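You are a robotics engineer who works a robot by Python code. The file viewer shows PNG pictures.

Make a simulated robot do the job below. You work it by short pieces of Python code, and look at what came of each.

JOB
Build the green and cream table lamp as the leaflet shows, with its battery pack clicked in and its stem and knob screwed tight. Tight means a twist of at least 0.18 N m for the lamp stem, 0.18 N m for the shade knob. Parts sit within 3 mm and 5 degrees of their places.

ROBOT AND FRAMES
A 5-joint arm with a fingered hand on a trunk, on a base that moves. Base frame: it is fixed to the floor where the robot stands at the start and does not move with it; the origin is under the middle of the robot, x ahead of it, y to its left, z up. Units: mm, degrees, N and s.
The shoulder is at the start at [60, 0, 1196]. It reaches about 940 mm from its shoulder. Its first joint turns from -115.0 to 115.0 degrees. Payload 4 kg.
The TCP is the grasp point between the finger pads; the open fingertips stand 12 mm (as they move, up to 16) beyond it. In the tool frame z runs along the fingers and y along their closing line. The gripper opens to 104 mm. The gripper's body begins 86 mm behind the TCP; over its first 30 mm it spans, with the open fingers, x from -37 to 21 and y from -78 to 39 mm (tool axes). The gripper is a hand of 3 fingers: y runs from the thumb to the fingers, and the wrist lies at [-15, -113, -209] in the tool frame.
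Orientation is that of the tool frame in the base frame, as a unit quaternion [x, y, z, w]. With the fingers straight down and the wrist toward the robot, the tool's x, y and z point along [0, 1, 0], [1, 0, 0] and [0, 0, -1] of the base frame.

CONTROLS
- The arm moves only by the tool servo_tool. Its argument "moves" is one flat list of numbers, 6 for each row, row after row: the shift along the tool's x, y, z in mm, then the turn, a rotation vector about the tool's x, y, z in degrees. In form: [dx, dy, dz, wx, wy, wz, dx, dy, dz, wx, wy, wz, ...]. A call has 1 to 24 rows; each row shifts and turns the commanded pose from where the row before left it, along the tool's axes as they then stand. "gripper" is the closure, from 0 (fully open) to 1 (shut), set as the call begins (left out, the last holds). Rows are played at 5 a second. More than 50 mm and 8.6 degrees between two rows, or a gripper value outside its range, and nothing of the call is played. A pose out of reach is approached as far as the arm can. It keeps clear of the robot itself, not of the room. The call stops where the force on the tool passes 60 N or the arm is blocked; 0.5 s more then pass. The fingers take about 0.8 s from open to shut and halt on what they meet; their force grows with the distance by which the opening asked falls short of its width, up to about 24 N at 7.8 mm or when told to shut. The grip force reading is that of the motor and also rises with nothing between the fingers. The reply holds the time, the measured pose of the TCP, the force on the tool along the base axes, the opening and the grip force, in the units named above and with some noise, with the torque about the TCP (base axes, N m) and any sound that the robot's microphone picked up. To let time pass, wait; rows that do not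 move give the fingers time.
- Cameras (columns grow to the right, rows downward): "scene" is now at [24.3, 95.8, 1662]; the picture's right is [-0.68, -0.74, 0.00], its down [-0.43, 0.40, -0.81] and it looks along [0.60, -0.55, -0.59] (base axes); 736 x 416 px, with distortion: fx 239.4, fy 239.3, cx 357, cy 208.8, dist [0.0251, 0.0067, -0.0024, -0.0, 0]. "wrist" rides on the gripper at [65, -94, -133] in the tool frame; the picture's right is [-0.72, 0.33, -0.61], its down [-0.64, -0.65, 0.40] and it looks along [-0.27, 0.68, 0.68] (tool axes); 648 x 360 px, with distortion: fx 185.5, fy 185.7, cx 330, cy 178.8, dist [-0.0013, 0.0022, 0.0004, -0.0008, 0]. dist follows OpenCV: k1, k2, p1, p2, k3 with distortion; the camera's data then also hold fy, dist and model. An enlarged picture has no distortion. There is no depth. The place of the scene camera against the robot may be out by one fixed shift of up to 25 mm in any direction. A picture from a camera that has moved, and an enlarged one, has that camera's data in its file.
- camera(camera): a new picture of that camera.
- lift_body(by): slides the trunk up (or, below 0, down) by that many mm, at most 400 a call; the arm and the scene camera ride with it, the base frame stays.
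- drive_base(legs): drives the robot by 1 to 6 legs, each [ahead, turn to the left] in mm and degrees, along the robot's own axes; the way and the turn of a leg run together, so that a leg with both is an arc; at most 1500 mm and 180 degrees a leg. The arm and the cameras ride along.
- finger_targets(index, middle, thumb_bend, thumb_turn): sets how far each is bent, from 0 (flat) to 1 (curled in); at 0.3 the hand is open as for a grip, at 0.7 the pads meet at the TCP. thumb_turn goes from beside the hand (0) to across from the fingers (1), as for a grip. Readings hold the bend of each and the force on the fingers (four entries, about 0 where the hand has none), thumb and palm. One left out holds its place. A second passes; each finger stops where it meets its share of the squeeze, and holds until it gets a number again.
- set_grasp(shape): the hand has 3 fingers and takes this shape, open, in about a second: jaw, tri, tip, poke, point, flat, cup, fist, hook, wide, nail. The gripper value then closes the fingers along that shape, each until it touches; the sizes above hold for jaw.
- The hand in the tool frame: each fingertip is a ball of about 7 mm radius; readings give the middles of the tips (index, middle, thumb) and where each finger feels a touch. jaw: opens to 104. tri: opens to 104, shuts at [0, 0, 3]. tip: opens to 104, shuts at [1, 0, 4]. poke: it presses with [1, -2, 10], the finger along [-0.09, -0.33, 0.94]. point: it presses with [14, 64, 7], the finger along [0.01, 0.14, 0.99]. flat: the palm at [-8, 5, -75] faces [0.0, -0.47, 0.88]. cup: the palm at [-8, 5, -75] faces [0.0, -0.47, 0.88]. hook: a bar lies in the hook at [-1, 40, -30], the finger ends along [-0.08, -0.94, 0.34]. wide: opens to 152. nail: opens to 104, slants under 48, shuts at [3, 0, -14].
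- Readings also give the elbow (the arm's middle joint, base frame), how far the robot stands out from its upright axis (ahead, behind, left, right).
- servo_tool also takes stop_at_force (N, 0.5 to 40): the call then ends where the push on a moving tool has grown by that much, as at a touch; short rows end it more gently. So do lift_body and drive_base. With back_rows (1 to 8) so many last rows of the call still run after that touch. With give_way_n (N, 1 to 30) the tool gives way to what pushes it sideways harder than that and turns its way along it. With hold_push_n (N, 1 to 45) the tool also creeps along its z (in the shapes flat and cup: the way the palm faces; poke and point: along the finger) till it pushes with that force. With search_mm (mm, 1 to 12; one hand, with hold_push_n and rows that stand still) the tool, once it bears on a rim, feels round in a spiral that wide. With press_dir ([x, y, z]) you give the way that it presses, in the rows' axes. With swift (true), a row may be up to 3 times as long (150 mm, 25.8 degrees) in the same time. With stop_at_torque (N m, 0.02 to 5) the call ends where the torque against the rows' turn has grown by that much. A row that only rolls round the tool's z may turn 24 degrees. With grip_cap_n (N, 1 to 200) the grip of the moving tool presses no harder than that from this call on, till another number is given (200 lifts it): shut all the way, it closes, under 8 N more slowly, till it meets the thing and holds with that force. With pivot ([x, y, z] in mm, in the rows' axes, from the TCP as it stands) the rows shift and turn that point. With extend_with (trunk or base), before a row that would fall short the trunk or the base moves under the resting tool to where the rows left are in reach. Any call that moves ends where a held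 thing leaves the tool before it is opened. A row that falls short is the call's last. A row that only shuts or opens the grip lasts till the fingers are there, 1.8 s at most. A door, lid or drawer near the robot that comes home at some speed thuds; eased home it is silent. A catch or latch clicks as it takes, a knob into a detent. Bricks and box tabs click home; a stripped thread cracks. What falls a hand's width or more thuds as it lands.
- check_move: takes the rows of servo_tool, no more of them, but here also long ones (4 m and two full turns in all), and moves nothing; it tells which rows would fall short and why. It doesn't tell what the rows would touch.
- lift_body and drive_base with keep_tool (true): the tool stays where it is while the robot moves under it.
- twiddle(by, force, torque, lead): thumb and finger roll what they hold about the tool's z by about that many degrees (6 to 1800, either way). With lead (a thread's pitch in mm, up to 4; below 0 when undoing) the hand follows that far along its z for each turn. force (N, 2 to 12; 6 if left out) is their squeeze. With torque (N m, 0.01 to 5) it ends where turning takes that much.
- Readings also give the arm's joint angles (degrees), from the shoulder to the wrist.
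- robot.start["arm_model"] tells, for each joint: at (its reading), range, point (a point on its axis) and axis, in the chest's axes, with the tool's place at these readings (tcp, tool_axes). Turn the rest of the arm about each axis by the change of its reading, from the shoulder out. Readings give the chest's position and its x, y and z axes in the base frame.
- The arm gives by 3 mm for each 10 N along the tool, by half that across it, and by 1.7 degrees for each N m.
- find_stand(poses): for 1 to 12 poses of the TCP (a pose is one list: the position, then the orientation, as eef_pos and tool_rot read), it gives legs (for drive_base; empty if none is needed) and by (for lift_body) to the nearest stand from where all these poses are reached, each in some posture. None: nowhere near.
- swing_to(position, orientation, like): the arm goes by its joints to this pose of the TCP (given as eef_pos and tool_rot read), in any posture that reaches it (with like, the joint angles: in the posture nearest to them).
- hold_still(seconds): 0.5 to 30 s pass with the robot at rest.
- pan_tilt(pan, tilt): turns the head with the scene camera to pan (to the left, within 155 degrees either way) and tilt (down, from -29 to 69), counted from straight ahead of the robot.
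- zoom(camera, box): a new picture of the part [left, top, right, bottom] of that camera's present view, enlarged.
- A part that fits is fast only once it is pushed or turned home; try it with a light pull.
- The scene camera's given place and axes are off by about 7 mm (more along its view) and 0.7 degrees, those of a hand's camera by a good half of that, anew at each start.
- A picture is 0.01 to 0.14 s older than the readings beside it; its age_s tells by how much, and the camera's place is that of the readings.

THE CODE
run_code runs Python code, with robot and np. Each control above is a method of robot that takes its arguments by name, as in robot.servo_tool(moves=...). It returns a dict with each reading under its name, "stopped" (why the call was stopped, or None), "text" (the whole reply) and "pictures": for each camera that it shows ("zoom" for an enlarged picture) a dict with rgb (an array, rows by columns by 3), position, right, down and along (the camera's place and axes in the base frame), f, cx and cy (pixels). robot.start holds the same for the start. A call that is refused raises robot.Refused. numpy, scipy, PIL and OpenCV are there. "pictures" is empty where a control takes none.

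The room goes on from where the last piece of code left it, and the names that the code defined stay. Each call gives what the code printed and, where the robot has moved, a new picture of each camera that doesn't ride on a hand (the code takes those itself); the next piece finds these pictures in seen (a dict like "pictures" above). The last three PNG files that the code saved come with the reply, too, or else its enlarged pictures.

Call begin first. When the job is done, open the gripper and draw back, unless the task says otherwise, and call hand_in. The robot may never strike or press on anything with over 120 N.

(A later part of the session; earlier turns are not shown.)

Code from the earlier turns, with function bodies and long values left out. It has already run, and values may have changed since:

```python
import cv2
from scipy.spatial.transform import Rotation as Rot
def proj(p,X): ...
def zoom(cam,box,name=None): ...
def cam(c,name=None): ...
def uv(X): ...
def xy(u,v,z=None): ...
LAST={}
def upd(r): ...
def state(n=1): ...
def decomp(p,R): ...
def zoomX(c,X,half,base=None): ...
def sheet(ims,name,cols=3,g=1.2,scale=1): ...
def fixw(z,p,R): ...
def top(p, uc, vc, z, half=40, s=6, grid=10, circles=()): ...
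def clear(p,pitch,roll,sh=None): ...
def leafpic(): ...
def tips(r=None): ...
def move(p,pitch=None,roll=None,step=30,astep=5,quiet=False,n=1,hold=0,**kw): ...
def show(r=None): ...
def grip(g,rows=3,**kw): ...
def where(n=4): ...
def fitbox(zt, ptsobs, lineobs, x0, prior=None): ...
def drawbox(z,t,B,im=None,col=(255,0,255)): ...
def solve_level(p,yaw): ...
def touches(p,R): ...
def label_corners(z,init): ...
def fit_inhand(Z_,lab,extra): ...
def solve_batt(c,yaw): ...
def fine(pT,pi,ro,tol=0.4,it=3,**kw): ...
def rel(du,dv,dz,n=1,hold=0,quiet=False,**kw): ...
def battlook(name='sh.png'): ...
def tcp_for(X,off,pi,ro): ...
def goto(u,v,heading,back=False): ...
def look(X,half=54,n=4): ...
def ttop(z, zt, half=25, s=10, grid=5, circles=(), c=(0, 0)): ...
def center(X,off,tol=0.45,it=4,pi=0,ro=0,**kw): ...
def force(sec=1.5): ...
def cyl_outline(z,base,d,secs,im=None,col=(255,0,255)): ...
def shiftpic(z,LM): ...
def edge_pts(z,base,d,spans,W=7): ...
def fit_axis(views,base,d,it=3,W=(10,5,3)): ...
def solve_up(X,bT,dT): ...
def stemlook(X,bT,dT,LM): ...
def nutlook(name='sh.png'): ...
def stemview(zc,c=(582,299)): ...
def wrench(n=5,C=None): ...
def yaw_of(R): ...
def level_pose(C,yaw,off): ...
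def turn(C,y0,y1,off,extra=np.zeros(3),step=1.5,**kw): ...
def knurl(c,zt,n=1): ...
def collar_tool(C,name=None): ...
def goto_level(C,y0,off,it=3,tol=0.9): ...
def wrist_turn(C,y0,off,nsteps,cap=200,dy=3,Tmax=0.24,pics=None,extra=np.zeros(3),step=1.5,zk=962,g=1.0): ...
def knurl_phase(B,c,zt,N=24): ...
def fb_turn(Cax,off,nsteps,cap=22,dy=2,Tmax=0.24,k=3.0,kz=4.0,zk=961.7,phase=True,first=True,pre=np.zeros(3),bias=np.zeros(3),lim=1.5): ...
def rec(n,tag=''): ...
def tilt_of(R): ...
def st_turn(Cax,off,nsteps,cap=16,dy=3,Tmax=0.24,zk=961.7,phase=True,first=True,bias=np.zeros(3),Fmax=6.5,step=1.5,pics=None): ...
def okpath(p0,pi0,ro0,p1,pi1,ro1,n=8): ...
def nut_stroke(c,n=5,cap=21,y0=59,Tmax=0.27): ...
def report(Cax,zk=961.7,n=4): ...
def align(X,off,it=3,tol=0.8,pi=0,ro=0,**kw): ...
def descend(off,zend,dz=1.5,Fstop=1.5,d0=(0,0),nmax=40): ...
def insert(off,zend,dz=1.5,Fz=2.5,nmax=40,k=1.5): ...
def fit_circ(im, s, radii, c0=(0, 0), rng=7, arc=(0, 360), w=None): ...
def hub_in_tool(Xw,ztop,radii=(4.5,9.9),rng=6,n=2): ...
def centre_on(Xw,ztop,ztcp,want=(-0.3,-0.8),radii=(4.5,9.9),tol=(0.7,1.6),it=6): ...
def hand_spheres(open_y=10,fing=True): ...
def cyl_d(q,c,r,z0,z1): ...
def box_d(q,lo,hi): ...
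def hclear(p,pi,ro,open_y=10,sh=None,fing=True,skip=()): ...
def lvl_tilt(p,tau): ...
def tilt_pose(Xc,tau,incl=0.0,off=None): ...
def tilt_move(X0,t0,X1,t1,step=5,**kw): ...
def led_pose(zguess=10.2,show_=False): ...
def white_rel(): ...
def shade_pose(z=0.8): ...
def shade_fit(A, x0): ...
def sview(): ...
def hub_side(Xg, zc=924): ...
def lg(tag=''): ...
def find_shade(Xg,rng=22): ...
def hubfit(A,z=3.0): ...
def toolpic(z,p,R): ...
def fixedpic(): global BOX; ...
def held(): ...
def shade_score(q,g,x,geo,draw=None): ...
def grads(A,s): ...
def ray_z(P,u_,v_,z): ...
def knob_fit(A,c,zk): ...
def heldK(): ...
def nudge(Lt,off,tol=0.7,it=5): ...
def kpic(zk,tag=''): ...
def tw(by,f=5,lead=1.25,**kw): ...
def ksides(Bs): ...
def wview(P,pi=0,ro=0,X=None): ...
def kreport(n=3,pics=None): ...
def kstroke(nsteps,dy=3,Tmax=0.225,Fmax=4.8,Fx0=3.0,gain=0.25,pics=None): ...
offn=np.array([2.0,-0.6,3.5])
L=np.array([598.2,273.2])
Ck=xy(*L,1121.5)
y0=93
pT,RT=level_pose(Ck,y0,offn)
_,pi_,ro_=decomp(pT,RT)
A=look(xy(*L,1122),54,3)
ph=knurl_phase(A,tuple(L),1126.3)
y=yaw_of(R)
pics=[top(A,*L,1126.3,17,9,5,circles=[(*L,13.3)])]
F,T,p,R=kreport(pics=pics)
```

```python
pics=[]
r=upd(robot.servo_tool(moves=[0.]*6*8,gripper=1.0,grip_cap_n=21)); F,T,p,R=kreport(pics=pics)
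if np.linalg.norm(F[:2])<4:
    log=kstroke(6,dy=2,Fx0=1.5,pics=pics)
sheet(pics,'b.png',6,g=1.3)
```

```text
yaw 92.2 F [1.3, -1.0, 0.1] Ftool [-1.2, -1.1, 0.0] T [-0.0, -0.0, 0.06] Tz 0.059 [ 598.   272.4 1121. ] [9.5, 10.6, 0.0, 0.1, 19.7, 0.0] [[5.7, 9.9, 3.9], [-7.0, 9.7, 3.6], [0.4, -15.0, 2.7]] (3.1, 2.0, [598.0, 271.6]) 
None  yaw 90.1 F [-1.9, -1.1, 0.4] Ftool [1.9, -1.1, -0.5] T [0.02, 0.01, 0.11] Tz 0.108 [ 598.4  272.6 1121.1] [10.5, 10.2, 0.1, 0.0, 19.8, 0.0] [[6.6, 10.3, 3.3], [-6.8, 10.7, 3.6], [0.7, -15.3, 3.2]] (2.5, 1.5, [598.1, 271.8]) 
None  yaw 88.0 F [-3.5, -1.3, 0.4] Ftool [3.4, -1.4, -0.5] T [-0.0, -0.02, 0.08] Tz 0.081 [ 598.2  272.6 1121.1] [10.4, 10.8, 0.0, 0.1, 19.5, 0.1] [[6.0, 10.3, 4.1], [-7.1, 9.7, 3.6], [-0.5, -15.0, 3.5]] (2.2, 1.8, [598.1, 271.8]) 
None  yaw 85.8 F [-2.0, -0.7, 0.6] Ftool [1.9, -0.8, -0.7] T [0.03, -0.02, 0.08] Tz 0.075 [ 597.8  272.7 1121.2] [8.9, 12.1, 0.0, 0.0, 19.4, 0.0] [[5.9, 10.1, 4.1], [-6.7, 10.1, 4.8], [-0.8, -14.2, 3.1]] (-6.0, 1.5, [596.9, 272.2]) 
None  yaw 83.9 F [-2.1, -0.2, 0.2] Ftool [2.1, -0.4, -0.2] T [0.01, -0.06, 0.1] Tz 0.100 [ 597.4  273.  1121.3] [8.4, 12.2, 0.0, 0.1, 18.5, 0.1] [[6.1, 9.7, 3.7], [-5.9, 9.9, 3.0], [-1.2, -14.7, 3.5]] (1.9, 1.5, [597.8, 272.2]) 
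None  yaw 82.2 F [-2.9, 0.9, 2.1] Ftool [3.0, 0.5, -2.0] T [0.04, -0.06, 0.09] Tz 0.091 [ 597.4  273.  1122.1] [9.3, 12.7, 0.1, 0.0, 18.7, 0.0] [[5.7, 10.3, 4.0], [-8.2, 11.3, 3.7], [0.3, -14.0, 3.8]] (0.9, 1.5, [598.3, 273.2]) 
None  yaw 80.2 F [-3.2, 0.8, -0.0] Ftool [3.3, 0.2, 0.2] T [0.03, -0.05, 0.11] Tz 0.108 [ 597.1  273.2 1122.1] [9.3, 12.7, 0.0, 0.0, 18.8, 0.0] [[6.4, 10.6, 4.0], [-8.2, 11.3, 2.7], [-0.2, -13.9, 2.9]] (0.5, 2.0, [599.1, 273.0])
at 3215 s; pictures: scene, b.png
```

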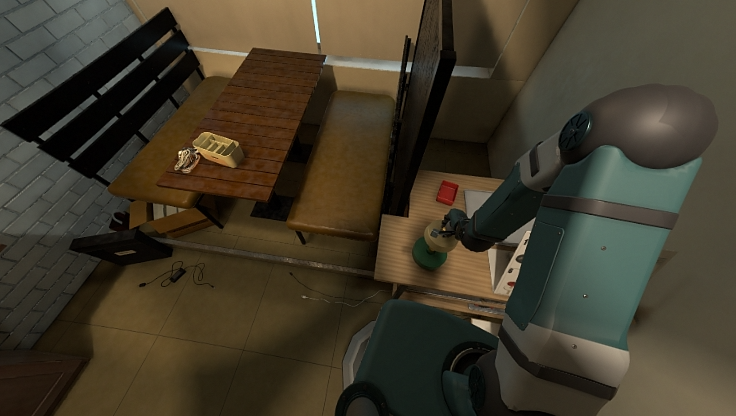

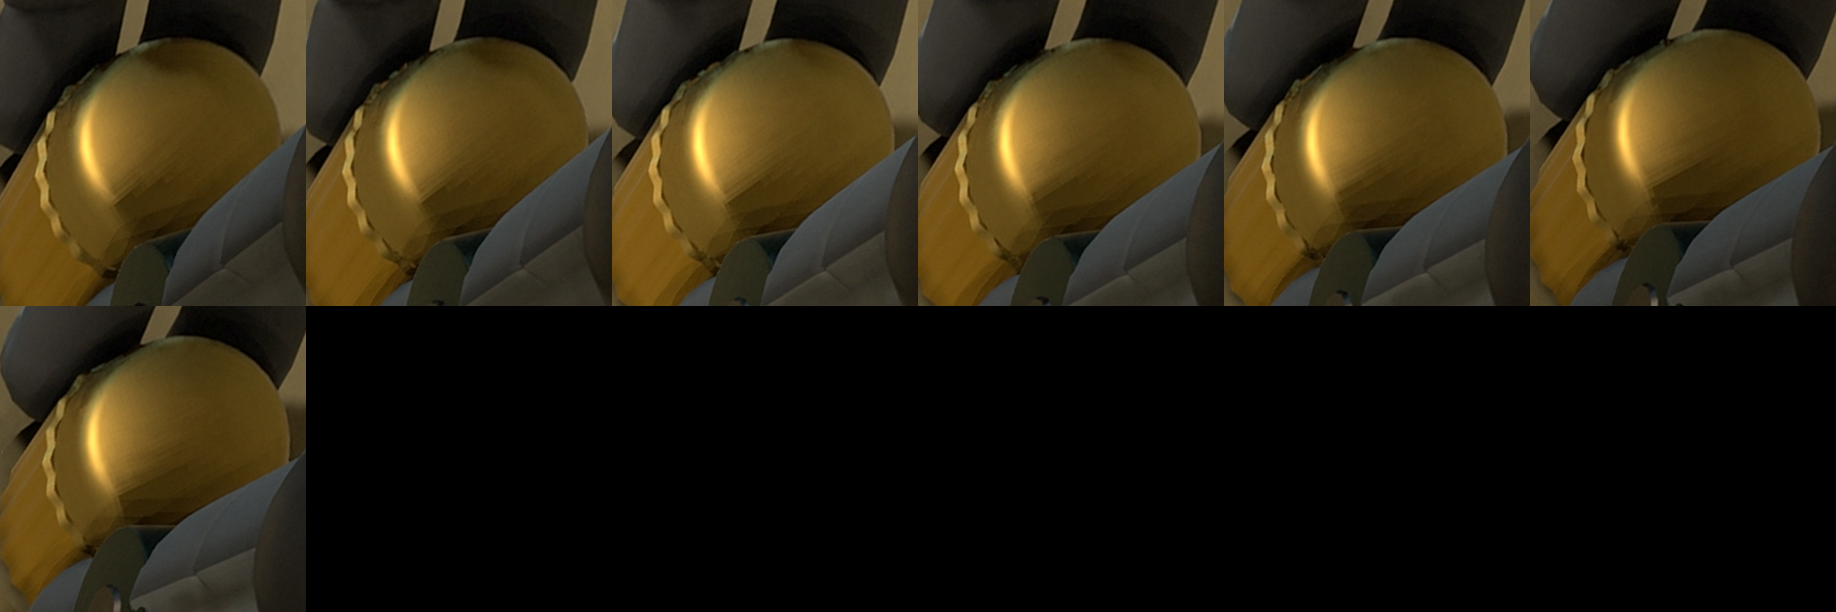

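```python
print(LAST['fingertips'])
r=upd(robot.servo_tool(moves=[0.]*6*6,gripper=1.0,grip_cap_n=10)); kreport(2)
for k in range(7):
    r=upd(robot.servo_tool(moves=[0,0,0.7,0,0,0])); F,T,p,R=wrench(2,Ck); print(uv(p+R@offn),F.round(1),T.round(2),LAST['finger forces'],LAST.get('touch'))
    if F[2]>11 or uv(p+R@offn)[2]<1119.3: break
```

```text
[[8.7, 12.6, 4.1], [-9.3, 14.4, 2.2], [0.6, -18.4, 3.2]]
yaw 80.2 F [-2.7, 0.3, 0.3] Ftool [2.8, -0.1, -0.1] T [0.04, -0.05, 0.1] Tz 0.102 [ 597.1  273.5 1122.3] [4.7, 6.4, 0.0, 0.0, 8.8, 0.0] [[5.2, 10.0, 2.9], [-8.1, 11.5, 4.5], [-0.9, -14.5, 2.7]] (1.1, 2.0, [598.6, 273.3]) 
[ 596.9  273.4 1122.2] [-2.9  1.   2.2] [ 0.  -0.1  0.1] [4.6, 6.8, 0.0, 0.0, 8.7, 0.1] [[4.6, 10.6, 4.1], [-9.2, 10.2, 4.9], [-1.3, -14.0, 3.1]]
[ 596.9  273.4 1122.1] [-3.   1.3  1.6] [ 0.  -0.   0.1] [4.6, 6.8, 0.0, 0.0, 8.8, 0.1] [[4.4, 10.0, 4.3], [-9.2, 11.2, 3.3], [-0.8, -13.0, 3.2]]
[ 596.9  273.4 1121.8] [-3.   0.9  4.3] [ 0.  -0.   0.1] [4.7, 8.1, 0.1, 0.0, 10.4, 0.1] [[5.2, 9.8, 3.7], [-7.6, 11.0, 4.4], [-1.3, -14.3, 2.6]]
[ 596.9  273.4 1121.7] [-3.4  1.3  5.1] [ 0. -0.  0.] [4.7, 8.5, 0.0, 0.0, 10.3, 0.1] [[5.7, 10.2, 4.2], [-8.4, 11.4, 5.5], [-0.8, -14.6, 3.2]]
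[ 596.7  272.1 1119.8] [-3.7  0.8  7. ] [ 0.  -0.   0.1] [4.5, 9.4, 0.0, 0.1, 10.7, 0.0] [[5.5, 10.1, 4.7], [-8.4, 11.3, 5.9], [-0.7, -13.5, 3.1]]
[ 597.5  273.1 1120.5] [-4.3  0.6  7.2] [ 0. -0. -0.] [5.9, 8.9, 0.1, 0.0, 11.7, 0.0] [[5.5, 10.2, 2.0], [-6.4, 10.8, 3.5], [-1.4, -14.6, 2.9]]
[ 597.3  273.1 1120.6] [-5.4  0.5 10.6] [ 0. -0.  0.] [5.4, 11.8, 0.0, 0.0, 10.9, 0.1] [[4.9, 10.0, 3.6], [-7.7, 11.4, 6.0], [-0.6, -14.7, 2.7]]
at 3227 s; pictures: scene, 5110_zoom.png
```

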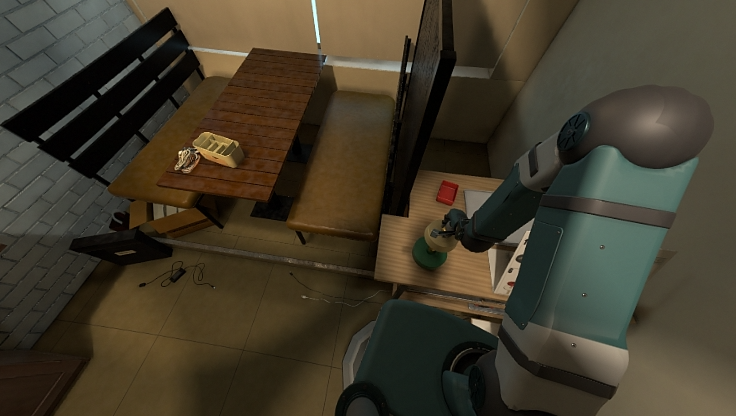

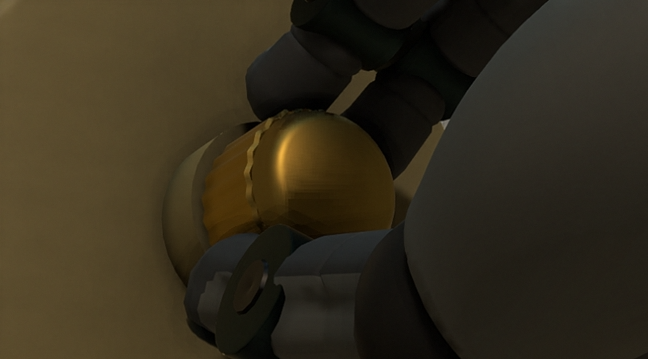

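```python
r=upd(robot.servo_tool(moves=[0,0,-1.5,0,0,0,0,0,-1.5,0,0,0])); kreport(2)
r=upd(robot.servo_tool(moves=[0.]*6*5,gripper=1.0,grip_cap_n=4))
grip(0.55,4,grip_cap_n=8); print(force(0.5))
def ringfit(im,s=9,c0=None):
    # brightest ring (top land of the knurl) on the left arc -> centre
    g=cv2.GaussianBlur(im[...,0].astype(np.float32),(0,0),1.0); n=im.shape[0]; cc=np.array([n/2,n/2]) if c0 is None else np.array(c0,float)
    th=np.radians(np.arange(150,235,0.5)); rr=np.arange(10.8,15.5,0.05)*s
    X=(cc[0]+rr[None]*np.cos(th[:,None])).astype(np.float32); Y=(cc[1]-rr[None]*np.sin(th[:,None])).astype(np.float32)
    return cv2.remap(im,X.T.copy(),Y.T.copy(),cv2.INTER_CUBIC)
cs=[(598.0,271.6),(598.1,271.8),(598.1,271.8),(598.0,272.0),(597.9,272.2),(598.4,273.1),(599.1,273.0)]
st=[cv2.resize(ringfit(im,9,(153+(c[0]+0.8-L[0])*9,153-(c[1]+0.6-L[1])*9)),None,fx=6,fy=1,interpolation=cv2.INTER_CUBIC) for im,c in zip(pics,cs)]
S_=np.vstack(st).copy()
for a in range(0,85,15): cv2.line(S_,(a*12,0),(a*12,S_.shape[0]),(0,255,255),1)
sheet([S_],'a.png',1,g=1.5)
```

```text
yaw 80.1 F [-4.5, 0.7, 3.5] Ftool [4.7, -0.0, -3.3] T [0.03, -0.04, 0.05] Tz 0.048 [ 596.9  272.3 1121.3] [5.4, 8.1, 0.1, 0.0, 9.9, 0.0] [[4.5, 10.3, 3.2], [-6.8, 11.3, 4.6], [-1.4, -13.9, 2.9]] (0.8, 2.2, [598.4, 272.0]) 
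t=3233.1 stop=None uvz=[ 598.7  273.2 1123.9] az/p/r=[48.   0.4  5.5] F=[0.8, -0.3, -0.2] T=[-0.03, -0.02, 0.0] w=44.5 g=0.0 ff=[0.0, 0.0, 0.0, 0.1, 0.0, 0.0] {'mean force': [-0.53, 0.39, 0.15], 'stops so far': 1}
[-0.2 -0.1 -0.1]
at 3234 s; pictures: scene, a.png
```

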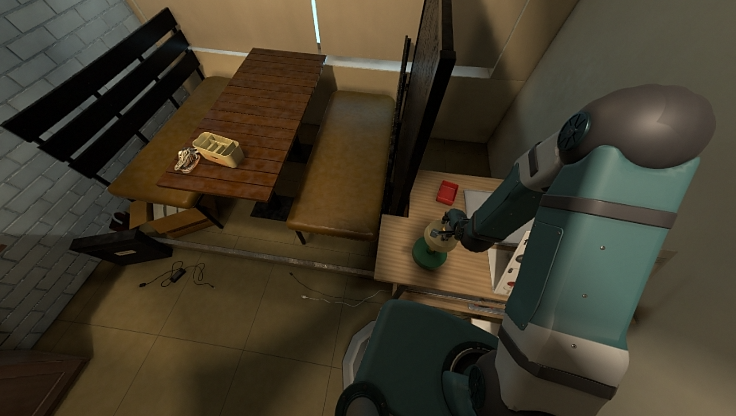

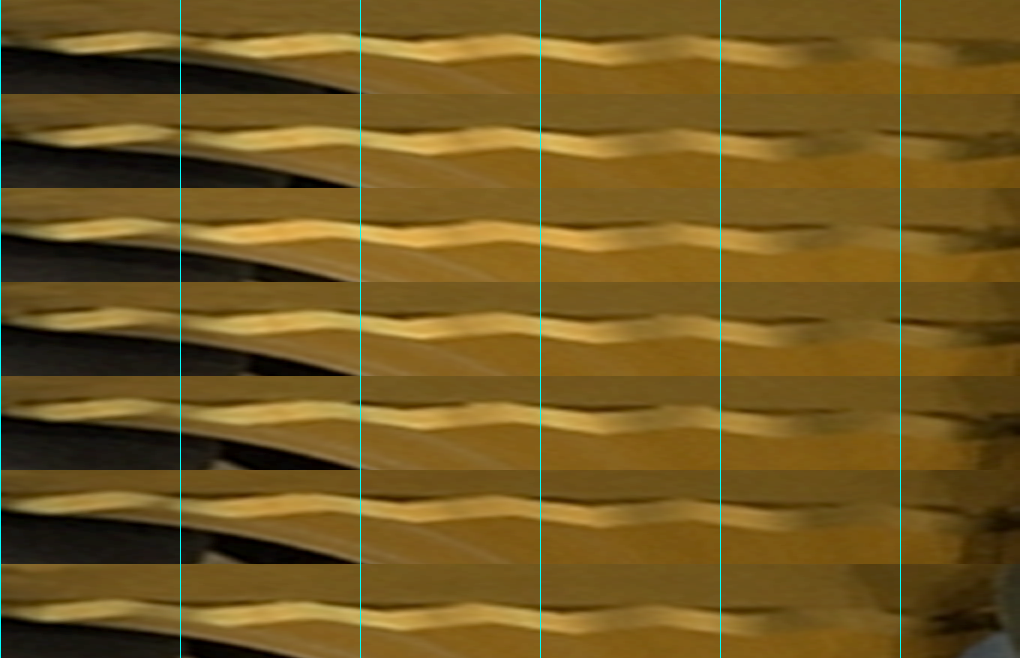

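```python
KB=None
def kfix():
    global KB
    if KB is None:
        b=cam('wrist'); q=toolpic(b,None,None); u_,v_=proj(q,np.array([0,-3,0.]))[0]; KB=[int(u_-54),int(v_-30),int(u_+54),int(v_+30)]
    return zoom('wrist',KB)
def regrip(y0,offx,shape=None,z=1122.0):
    global offn,Ck,L
    offn=np.array([offx,-0.6,3.5]); Ck=xy(*L,z)
    if shape is not None and LAST['shape']!=shape:
        rel(0,0,35,n=5,stop_at_force=3,quiet=True); upd(robot.set_grasp(shape=shape)); grip(0.54,4,grip_cap_n=8)
        pT,RT=level_pose(Ck,y0,offn); _,pi_,ro_=decomp(pT,RT); move(pT+[0,0,25],pi_,ro_,step=6,astep=3,quiet=True); move(pT+[0,0,2],pi_,ro_,step=4,stop_at_force=3,quiet=True)
    else:
        p,R=state(1); r=turn(p+R@offn,yaw_of(R),y0,offn,step=1.5,extra=Ck-(p+R@offn),stop_at_force=3)
    goto_level(Ck,y0,offn)
    p,R=state(2); y=yaw_of(R); r=turn(p+R@offn,y,y-1.0,offn,extra=Ck-(p+R@offn),step=1.5)
    p,R=state(2); print('knob in tool',R.T@(Ck-p),uv(p+R@offn),yaw_of(R))
regrip(95,2.5)
fr=[]
r=upd(robot.servo_tool(moves=[0.]*6*12,gripper=1.0,grip_cap_n=21)); F,T,p,R=kreport(); fr.append(kfix())
y=yaw_of(R); Cc=p+R@offn
for i in range(5):
    r=turn(Cc,y,y-2,offn,step=1.0); y-=2
    print('inst',r['torque'][2],r['finger forces'],r['grip_force'],r['fingertips'],r['bend'])
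    F,T,p,R=kreport(); fr.append(kfix())
    if np.linalg.norm(F[:2])>4.5 or T[2]>0.225: break
sheet(fr,'a.png',3,g=1.5)
```

```text
pinch at [ 598.5  273.9 1121.6] 95.2 None
knob in tool [2.5 0.9 4.6] [ 598.2  271.7 1123.1] 94.25521993135774
yaw 94.3 F [1.3, -0.2, -0.1] Ftool [-1.3, -0.2, 0.2] T [0.01, 0.02, -0.02] Tz -0.023 [ 598.3  271.7 1122.8] [10.8, 11.2, 0.0, 0.0, 20.9, 0.0] [[7.1, 7.9, 5.0], [-5.6, 9.6, 4.7], [0.1, -14.7, 3.3]] (-0.4, 1.6, [598.3, 270.7]) 
inst 0.02 [10.3, 11.6, 0.0, 0.0, 20.8, 0.0] 20.8 [[9.2, 12.1, 4.4], [-7.8, 13.9, 4.2], [-0.8, -20.3, 3.5]] [0.65, 0.65, 0.62, 1.0]
yaw 92.3 F [1.9, -1.0, 0.0] Ftool [-1.9, -1.1, 0.1] T [0.04, 0.01, 0.07] Tz 0.071 [ 598.   271.1 1123.1] [9.6, 8.8, 0.0, 0.0, 20.9, 0.0] [[6.4, 9.0, 4.0], [-8.2, 9.2, 3.4], [-0.3, -15.4, 3.4]] (-0.8, 2.0, [599.1, 270.7]) 
inst 0.07 [9.7, 9.5, 0.0, 0.0, 21.0, 0.0] 20.7 [[9.2, 12.1, 4.4], [-9.8, 13.7, 4.7], [-0.8, -20.3, 3.5]] [0.65, 0.65, 0.62, 1.0]
yaw 90.2 F [1.0, -1.1, 0.1] Ftool [-1.0, -1.2, -0.1] T [0.04, 0.01, 0.11] Tz 0.109 [ 597.7  271.3 1123.1] [10.4, 8.8, 0.1, 0.0, 21.4, 0.0] [[7.1, 9.5, 3.9], [-8.2, 9.4, 4.3], [0.3, -14.0, 3.0]] (-1.1, 2.1, [598.9, 270.8]) 
inst 0.14 [10.0, 9.3, 0.0, 0.0, 21.5, 0.0] 20.9 [[9.2, 12.1, 4.4], [-9.8, 13.7, 4.7], [-0.8, -20.3, 3.5]] [0.66, 0.65, 0.62, 1.0]
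yaw 88.3 F [1.0, -0.7, -0.0] Ftool [-1.0, -0.7, 0.1] T [0.02, -0.01, 0.13] Tz 0.133 [ 597.8  271.6 1123.2] [10.5, 9.4, 0.0, 0.0, 21.6, 0.0] [[6.4, 9.0, 3.8], [-8.0, 9.1, 2.8], [0.9, -15.2, 2.7]] (-2.0, 1.9, [598.9, 270.8]) 
inst 0.17 [10.1, 9.8, 0.0, 0.1, 21.5, 0.0] 21.1 [[9.2, 12.1, 4.4], [-10.3, 14.0, 3.6], [-0.8, -20.3, 3.5]] [0.66, 0.66, 0.62, 1.0]
yaw 86.4 F [2.2, -0.9, 0.3] Ftool [-2.3, -0.7, -0.2] T [-0.02, -0.03, 0.18] Tz 0.175 [ 596.6  273.  1122.7] [13.5, 10.3, 0.0, 0.0, 22.2, 0.0] [[4.0, 9.4, 4.2], [-7.6, 9.6, 3.1], [-0.6, -15.4, 2.2]] (-3.0, 1.9, [597.5, 271.8]) 
inst 0.19 [13.4, 10.1, 0.0, 0.1, 21.9, 0.0] 20.8 [[7.5, 11.9, 4.4], [-8.4, 14.1, 3.3], [-0.8, -20.3, 3.5]] [0.66, 0.65, 0.62, 1.0]
yaw 84.6 F [-0.1, -1.0, 0.1] Ftool [0.0, -1.0, -0.1] T [0.0, -0.03, 0.2] Tz 0.196 [ 596.3  273.7 1122.6] [13.9, 9.7, 0.0, 0.0, 21.7, 0.0] [[5.3, 9.0, 3.3], [-8.0, 8.7, 2.9], [-0.6, -14.9, 2.9]] (-5.2, 1.7, [597.3, 272.3])
at 3259 s; pictures: scene, a.png
```

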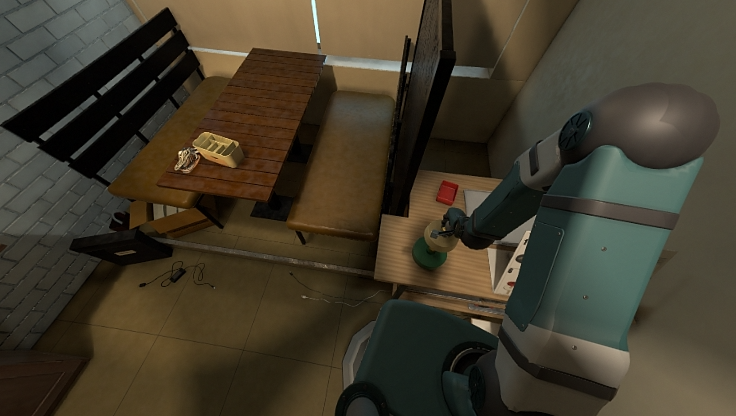

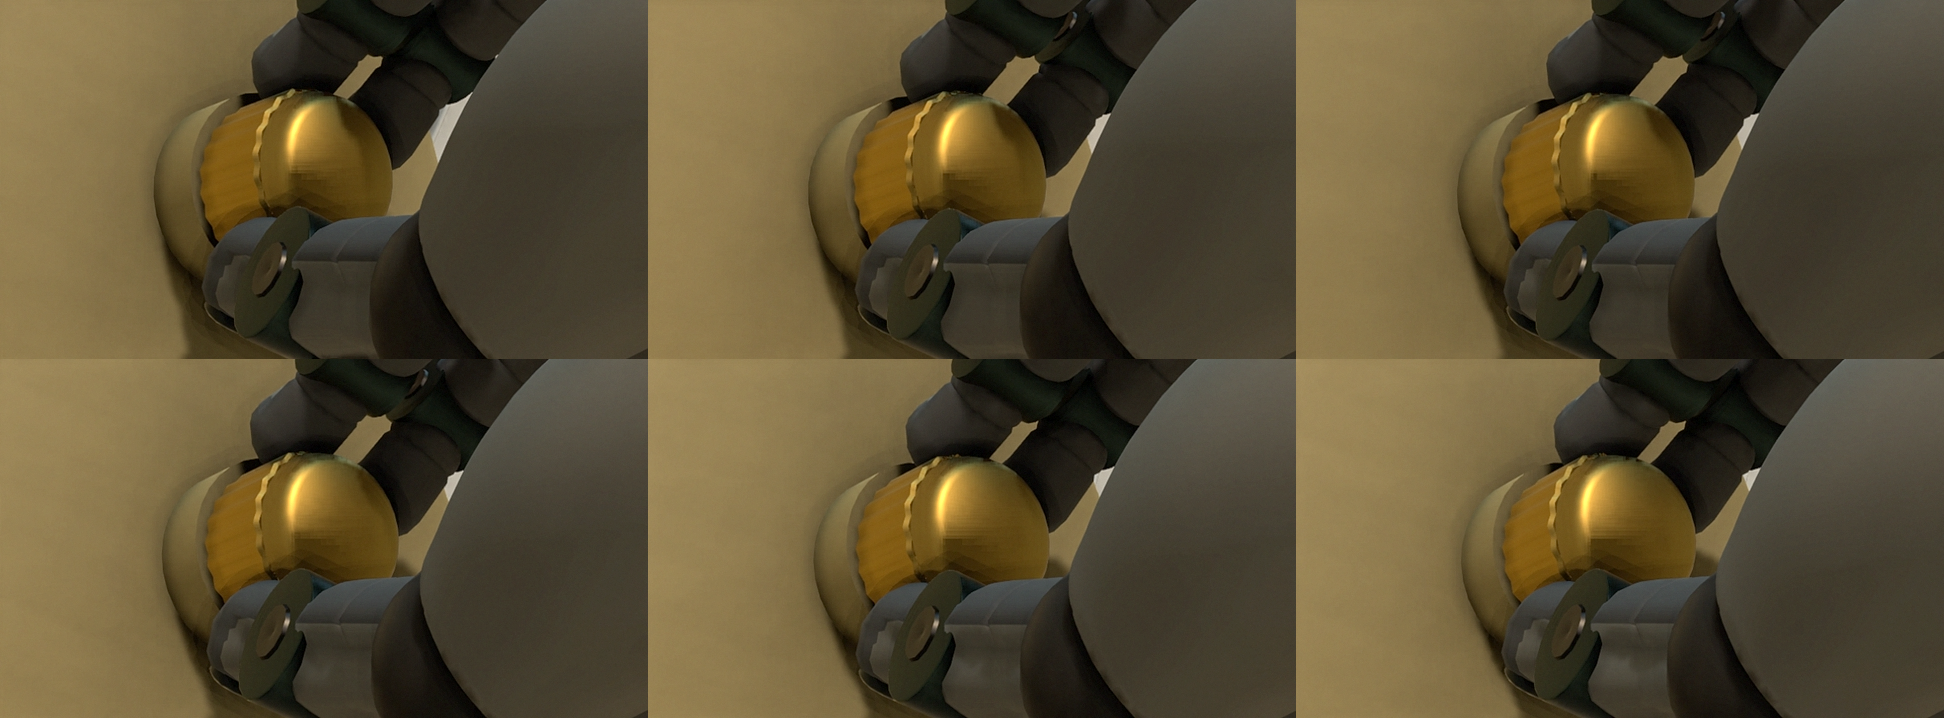

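```python
fr=[]; pics=[]
for i in range(5):
    r=turn(Cc,y,y-1.5,offn,step=0.75); y-=1.5
    print('inst',r['torque'][2],r['stopped'],r.get('heard',''))
    F,T,p,R=kreport(5,pics); fr.append(kfix())
    if np.linalg.norm(F[:2])>4.3 or T[2]>0.228 or T[2]<0.15: break
F,T,p,R=wrench(10,Ck); print(F,T[2])
sheet(fr,'a.png',3,g=1.5)
```

```text
inst 0.19 None 
yaw 82.7 F [1.3, -1.1, 0.2] Ftool [-1.4, -0.9, -0.3] T [0.01, -0.02, 0.18] Tz 0.176 [ 596.3  273.8 1122.7] [13.4, 10.0, 0.0, 0.0, 21.4, 0.0] [[4.2, 9.1, 3.8], [-8.2, 9.6, 4.1], [-0.2, -14.5, 3.7]] (-7.0, 2.0, [596.7, 272.6]) 
inst 0.2 None 
yaw 81.3 F [-0.3, -1.3, -0.1] Ftool [0.1, -1.3, 0.1] T [-0.01, -0.03, 0.16] Tz 0.158 [ 598.6  274.2 1121.3] [12.3, 9.6, 0.0, 0.0, 21.0, 0.1] [[5.7, 8.4, 3.7], [-6.9, 9.3, 4.1], [1.1, -14.7, 3.6]] (4.7, 0.9, [597.4, 272.2]) 
inst 0.2 None 
yaw 80.2 F [0.6, -1.2, 0.1] Ftool [-0.8, -1.0, -0.2] T [0.01, -0.04, 0.16] Tz 0.156 [ 598.3  274.3 1122.1] [12.4, 8.6, 0.0, 0.0, 21.4, 0.0] [[6.5, 9.2, 4.2], [-8.0, 9.4, 4.6], [1.4, -15.1, 2.2]] (5.9, 1.9, [598.3, 272.8]) 
inst 0.17 None 
yaw 78.6 F [0.8, -1.6, -0.1] Ftool [-1.1, -1.4, 0.0] T [0.03, -0.05, 0.2] Tz 0.199 [ 597.9  274.4 1122.9] [12.2, 8.8, 0.0, 0.0, 21.2, 0.1] [[5.9, 9.1, 4.0], [-8.9, 8.8, 3.4], [-0.6, -15.1, 3.4]] (4.5, 2.4, [597.9, 273.3]) 
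inst 0.19 None 
yaw 76.9 F [0.4, -1.4, 0.0] Ftool [-0.7, -1.3, -0.1] T [0.02, -0.07, 0.17] Tz 0.174 [ 597.9  274.5 1122.7] [12.4, 9.2, 0.1, 0.1, 21.3, 0.0] [[5.9, 9.0, 5.1], [-8.3, 9.3, 3.7], [-0.8, -15.5, 2.7]] (3.2, 2.0, [598.2, 273.5]) 
[-0.6 -1.3 -0. ] 0.1331053827469203
at 3281 s; pictures: scene, a.png
```

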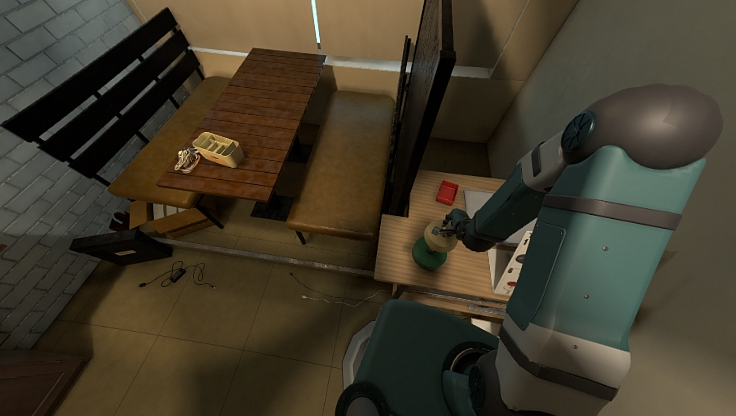

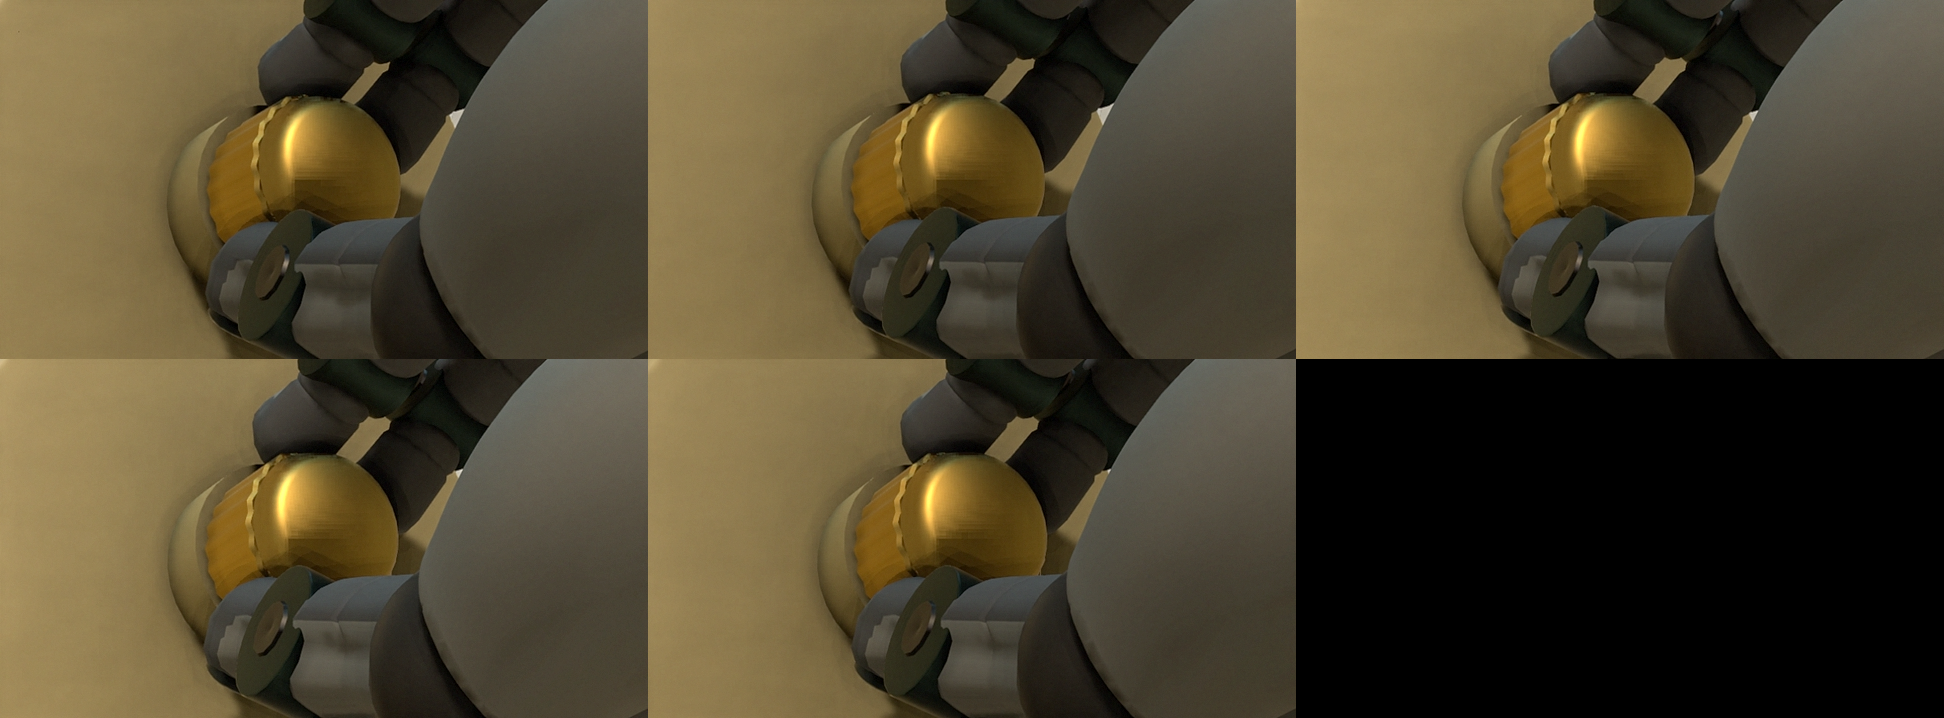

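```python
def release():
    upd(robot.servo_tool(moves=[0.]*6*4,gripper=1.0,grip_cap_n=6)); grip(0.58,4,grip_cap_n=8)
def stroke(n,dy=2,Tstop=0.235,cap=21,first=True):
    global Cc,y
    if first:
        r=upd(robot.servo_tool(moves=[0.]*6*12,gripper=1.0,grip_cap_n=cap)); F,T,p,R=kreport()
        y=yaw_of(R); Cc=p+R@offn
        if np.linalg.norm(F[:2])>4.3: return
    for i in range(n):
        r=turn(Cc,y,y-dy,offn,step=1.0); y-=dy
        print('inst',r['torque'][2],r['stopped'],r.get('heard',''),end=' ')
        F,T,p,R=kreport(4)
        if np.linalg.norm(F[:2])>4.3 or T[2]>Tstop or r['stopped']: break
    print('hold',[round(float(wrench(4,Ck)[1][2]),3) for _ in range(3)])
release(); regrip(95,2.5,z=1123); stroke(8)
```

```text
t=3283.8 stop=None uvz=[ 601.4  274.7 1126.1] az/p/r=[47.3 -0.1  9. ] F=[-0.5, -0.2, 0.0] T=[0.01, 0.01, 0.0] w=43.9 g=0.1 ff=[0.0, 0.0, 0.1, 0.0, 0.0, 0.0] {'mean force': [-0.07, -0.18, -0.07], 'stops so far': 1}
pinch at [ 599.2  273.2 1123.4] 94.8 None
knob in tool [ 1.4 -1.5  1.2] [ 597.3  274.  1120.6] 94.29188278024192
yaw 94.3 F [-0.9, -0.2, -0.1] Ftool [0.9, -0.2, -0.0] T [-0.0, 0.01, -0.05] Tz -0.046 [ 597.3  273.9 1120.4] [9.5, 10.9, 0.0, 0.0, 19.7, 0.0] [[6.7, 8.8, 3.7], [-6.7, 9.0, 3.2], [0.0, -16.9, 2.9]] (1.1, 1.8, [596.7, 270.9]) 
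inst -0.06 None  yaw 92.3 F [0.3, -0.4, 0.0] Ftool [-0.3, -0.4, -0.0] T [0.0, -0.01, 0.01] Tz 0.009 [ 597.2  274.1 1120.6] [9.5, 10.9, 0.0, 0.0, 19.2, 0.1] [[6.8, 7.8, 3.5], [-5.8, 9.7, 3.0], [-0.5, -15.7, 2.5]] (1.2, 1.5, [596.8, 271.2]) 
inst 0.05 None  yaw 90.2 F [1.1, 0.3, 0.5] Ftool [-1.1, 0.3, -0.5] T [0.03, 0.0, 0.03] Tz 0.028 [ 596.9  274.4 1120.4] [9.0, 6.9, 0.0, 0.0, 13.5, 0.0] [[6.4, 6.7, 3.6], [-6.2, 9.0, 3.4], [0.2, -15.4, 3.1]] (1.2, 2.0, [597.3, 271.3]) 
inst 0.04 None  yaw 88.2 F [0.4, -0.3, 0.3] Ftool [-0.4, -0.3, -0.2] T [0.02, -0.02, 0.04] Tz 0.042 [ 596.6  274.2 1120.5] [10.7, 8.1, 0.1, 0.0, 18.1, 0.0] [[6.3, 8.2, 4.5], [-7.5, 8.6, 3.0], [-0.5, -15.6, 3.0]] (0.5, 1.5, [596.5, 271.3]) 
inst 0.12 None  yaw 86.3 F [-0.1, -1.1, -0.0] Ftool [0.0, -1.1, 0.0] T [0.01, -0.0, 0.11] Tz 0.111 [ 596.9  274.4 1120.5] [11.7, 7.4, 0.1, 0.1, 18.8, 0.0] [[8.7, 6.4, 3.6], [-6.8, 8.6, 2.8], [0.0, -15.4, 2.6]] (0.8, 1.7, [597.6, 271.5]) 
inst 0.11 None  yaw 84.4 F [-0.5, -0.4, 0.1] Ftool [0.5, -0.4, -0.1] T [0.02, -0.02, 0.11] Tz 0.110 [ 596.6  274.4 1120.6] [13.6, 9.2, 0.1, 0.0, 20.2, 0.1] [[6.9, 8.4, 4.1], [-6.5, 10.1, 3.9], [0.2, -16.3, 2.5]] (0.5, 1.9, [597.4, 271.6]) 
inst 0.09 None  yaw 82.3 F [-2.9, 1.5, -0.2] Ftool [3.0, 1.1, 0.2] T [0.04, -0.03, 0.14] Tz 0.143 [ 597.2  273.9 1121.8] [14.3, 9.2, 0.0, 0.1, 19.2, 0.1] [[7.0, 8.2, 4.0], [-7.0, 9.7, 3.6], [1.0, -15.2, 3.3]] (0.4, 1.6, [597.8, 272.4]) 
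inst 0.18 None  yaw 80.4 F [-3.3, 1.8, 0.1] Ftool [3.5, 1.3, 0.1] T [0.04, -0.03, 0.12] Tz 0.124 [ 597.5  273.9 1122. ] [14.3, 9.4, 0.0, 0.0, 19.5, 0.0] [[7.1, 8.4, 4.3], [-6.5, 10.1, 3.8], [1.2, -14.7, 3.2]] (3.1, 2.2, [597.5, 272.6]) 
inst 0.11 None  yaw 78.0 F [-4.0, 1.6, 0.4] Ftool [4.3, 0.7, -0.1] T [0.05, -0.04, 0.12] Tz 0.124 [ 597.5  274.  1122. ] [13.9, 9.9, 0.1, 0.0, 19.8, 0.0] [[7.6, 7.5, 3.2], [-7.1, 10.1, 4.8], [0.4, -14.7, 3.3]] (0.1, 1.4, [597.5, 272.9]) 
hold [0.084, 0.086, 0.066]
at 3331 s; pictures: scene, 5328_zoom.png, 5335_zoom.png, 5342_zoom.png
```

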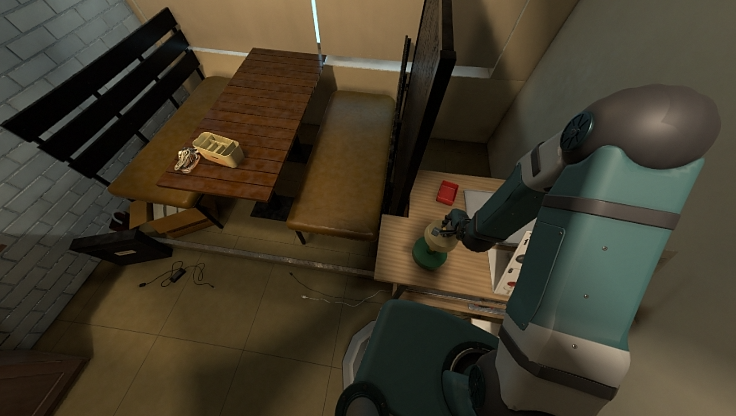

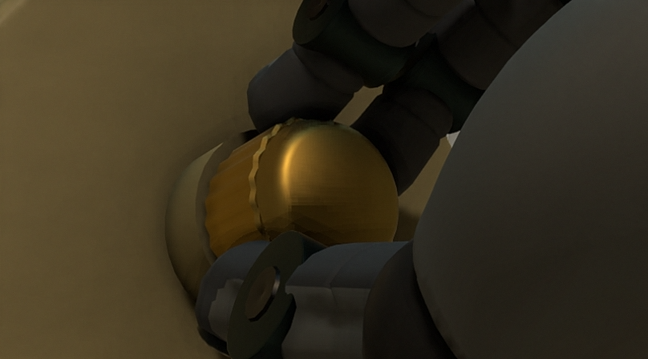

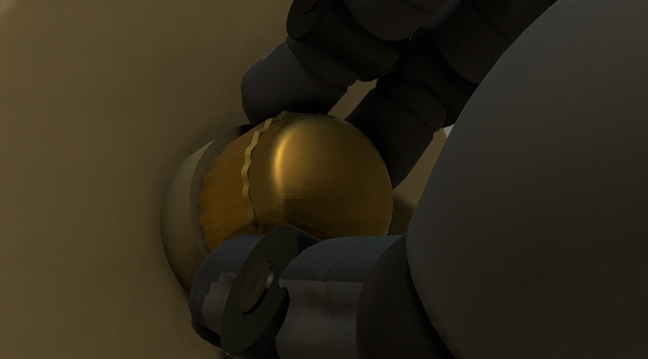

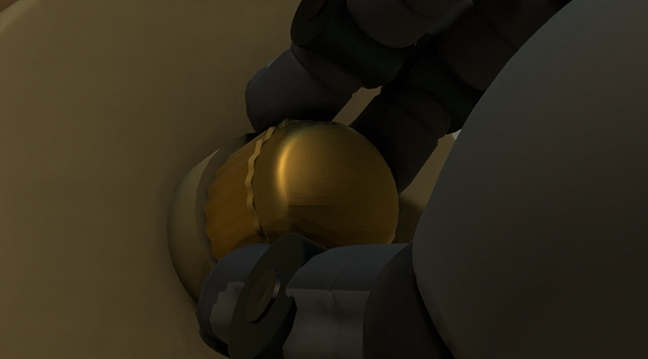

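```python
def settle(C,tol=(0.7,1.0,0.6),it=12):
    for k in range(it):
        p,R=state(2); e=uv(C-(p+R@offn))
        if (np.abs(e)<tol).all(): break
        d=e*np.where(np.abs(e)<np.array(tol)*0.6,0,0.6); rel(*d,n=1,quiet=True)
    p,R=state(2); print('settled',k,uv(p+R@offn),round(yaw_of(R),1),'knob in tool',(R.T@(C-p)).round(1))
def regrip2(y0,offx,offy=0.3,z=1123.0):
    global offn,Ck
    offn=np.array([offx,offy,3.5]); Ck=xy(*L,z)
    p,R=state(1); r=turn(p+R@offn,yaw_of(R),y0+1,offn,step=1.5,extra=Ck-(p+R@offn),stop_at_force=3)
    p,R=state(1); y=yaw_of(R); r=turn(p+R@offn,y,y0,offn,extra=Ck-(p+R@offn),step=1.5)
    settle(Ck)
release(); 
p,R=state(1); regrip2(94,2.5)
A=look(xy(*L,1122),54,3); 
sheet([top(A,*L,1126.3,20,9,5,circles=[(*L,13.3)]),A],'b.png',2,g=1.3)
```

```text
t=3334.4 stop=None uvz=[ 601.1  272.6 1126. ] az/p/r=[47.4 -0.   7.4] F=[0.8, -0.1, -0.3] T=[0.02, -0.01, 0.0] w=44.0 g=0.3 ff=[0.0, 0.1, 0.0, 0.0, 0.1, 0.1] {'mean force': [-0.06, 0.65, 0.18], 'stops so far': 1}
settled 0 [ 598.   273.1 1123. ] 94.3 knob in tool [2.3 0.3 3.6]
at 3343 s; pictures: scene, b.png
```

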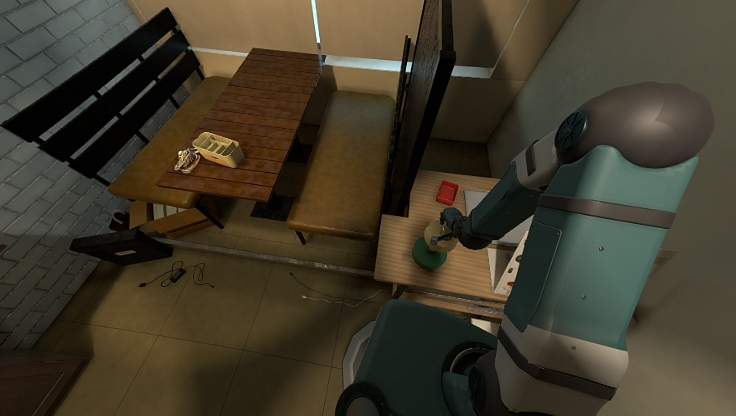

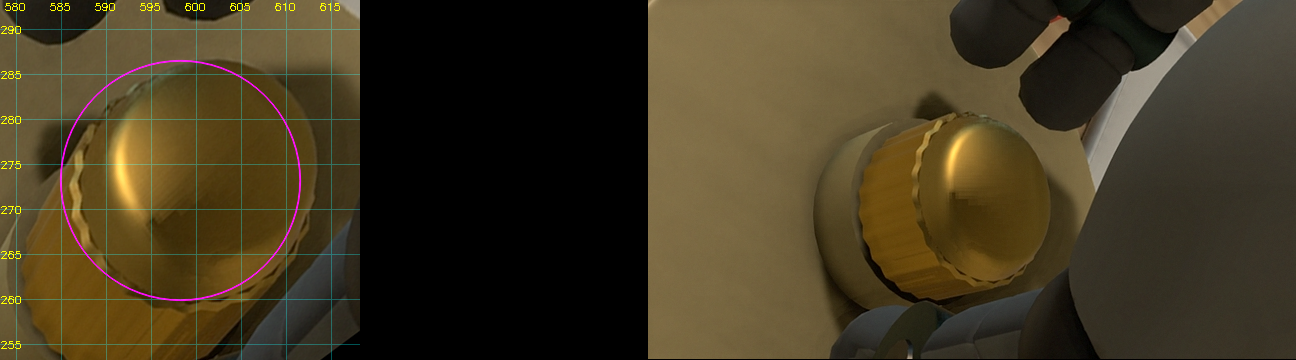

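```python
r=upd(robot.servo_tool(moves=[0.]*6*8,gripper=1.0,grip_cap_n=8)); kreport(2)
import io,contextlib
def kreport(n=3,pics=None):
    Ts=[];ff=[];rs=[]
    for _ in range(n): rs.append(upd(robot.hold_still(seconds=0.5)))
    F=np.mean([r['mean force'] for r in rs],0); T=np.mean([r['torque'] for r in rs],0); p=np.mean([r['eef_pos'] for r in rs],0); R=Rot.from_quat([r['tool_rot'] for r in rs]).mean().as_matrix()
    T=uv(T+np.cross((p-Ck)/1000,F)); F=uv(F)
    B=fixw(zoomX('wrist',xy(*L,1124),54),p,R); ph=knurl_phase(B,tuple(L),1126.3)
    print('yaw %.1f'%yaw_of(R),'Ft',(R.T@xy(*F)).round(1).tolist(),'Tz %.3f'%T[2],uv(p+R@offn),LAST['finger forces'][:2],[r['finger forces'][4] for r in rs],ph,LAST.get('heard',''))
    if pics is not None: pics.append(top(B,*L,1126.3,17,9,0))
    return F,T,p,R
stroke(8,cap=200)
sheet([kfix()],'a.png',1,g=1.5)
```

```text
yaw 94.2 F [-0.2, 0.8, -0.1] Ftool [0.2, 0.8, 0.1] T [0.02, 0.01, -0.02] Tz -0.019 [ 597.8  273.4 1122.9] [2.9, 3.5, 0.1, 0.1, 5.1, 0.0] [[5.9, 9.3, 5.0], [-6.5, 10.4, 4.1], [-0.1, -14.7, 3.4]] (-2.7, 1.9, [598.8, 272.1]) 
yaw 94.3 Ft [1.6, -0.7, -0.0] Tz -0.007 [ 597.8  273.7 1122.4] [7.6, 9.4] [15.4, 15.4, 16.1] (-2.9, 1.9, [598.5, 272.3]) 
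inst 0.02 None  yaw 92.0 Ft [4.5, -1.0, -0.5] Tz 0.032 [ 597.4  273.6 1123.1] [11.2, 12.2] [21.5, 21.6, 21.5, 22.3] (-2.5, 2.0, [598.3, 272.3]) 
hold [0.057, 0.057, 0.044]
at 3359 s; pictures: scene, a.png
```

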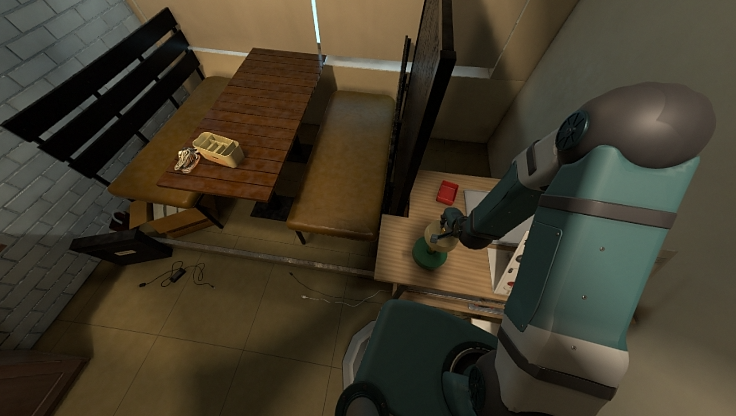

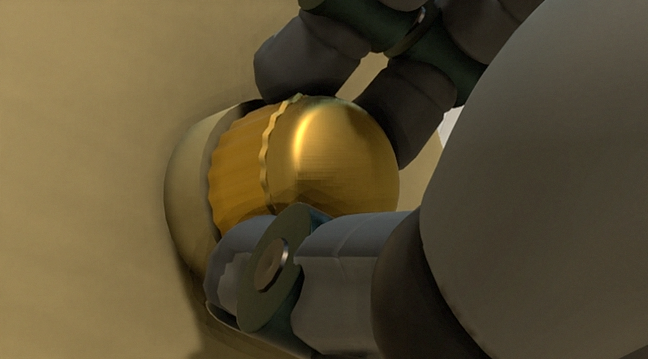

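```python
release(); regrip2(94,3.6)
A=look(xy(*L,1122),54,3); f0=kfix()
r=upd(robot.servo_tool(moves=[0.]*6*8,gripper=1.0,grip_cap_n=8)); kreport(2)
r=upd(robot.servo_tool(moves=[0.]*6*12,gripper=1.0,grip_cap_n=200)); F,T,p,R=kreport(4); f1=kfix()
y=yaw_of(R); Cc=p+R@offn; fx=(R.T@xy(*F))[0]
if -3.2<fx<0.3: stroke(8,first=False)
sheet([top(A,*L,1126.3,20,9,5,circles=[(*L,13.3)]),f1,kfix()],'a.png',3,g=1.5)
```

```text
t=3362.3 stop=None uvz=[ 600.2  273.3 1127.2] az/p/r=[48.8  0.2 -8.2] F=[0.7, -0.8, -0.5] T=[0.01, -0.02, 0.02] w=44.9 g=0.0 ff=[0.1, 0.0, 0.0, 0.1, 0.0, 0.0] {'mean force': [-0.38, 0.36, 0.34], 'stops so far': 1}
settled 0 [ 597.8  273.5 1123.3] 93.9 knob in tool [ 3.2 -0.   3.9]
yaw 93.9 Ft [-0.2, 1.3, -0.0] Tz 0.034 [ 597.9  273.9 1123.2] [2.3, 3.4] [4.2, 4.2] (1.9, 1.2, [597.4, 272.8]) 
yaw 94.0 Ft [-3.1, 0.1, 0.3] Tz -0.017 [ 598.1  273.3 1121.6] [12.5, 10.6] [22.7, 22.5, 22.6, 22.6] (-2.7, 2.1, [598.2, 271.4]) 
inst 0.06 None  yaw 92.3 Ft [-3.1, -0.1, -0.0] Tz 0.064 [ 597.5  273.7 1121.2] [12.2, 10.7] [22.7, 22.6, 22.7, 22.6] (1.3, 0.6, [598.6, 272.4]) 
inst 0.09 None  yaw 90.4 Ft [-3.2, 1.5, -0.1] Tz 0.081 [ 597.4  273.6 1121.4] [12.3, 12.2] [22.4, 22.9, 22.8, 22.8] (-5.6, 0.6, [597.4, 272.1]) 
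inst 0.07 None  yaw 88.2 Ft [-3.9, 1.6, -0.2] Tz 0.059 [ 598.7  273.4 1121.4] [13.0, 13.6] [21.5, 21.6, 22.3, 22.8] (-2.6, 1.5, [596.0, 271.4]) 
inst 0.04 None  yaw 86.2 Ft [-5.2, 2.6, -0.1] Tz 0.082 [ 599.7  273.1 1121.6] [12.3, 14.9] [22.5, 21.8, 21.1, 21.0] (-2.6, 1.5, [596.9, 271.1]) 
hold [0.073, 0.061, 0.076]
at 3394 s; pictures: scene, a.png
```

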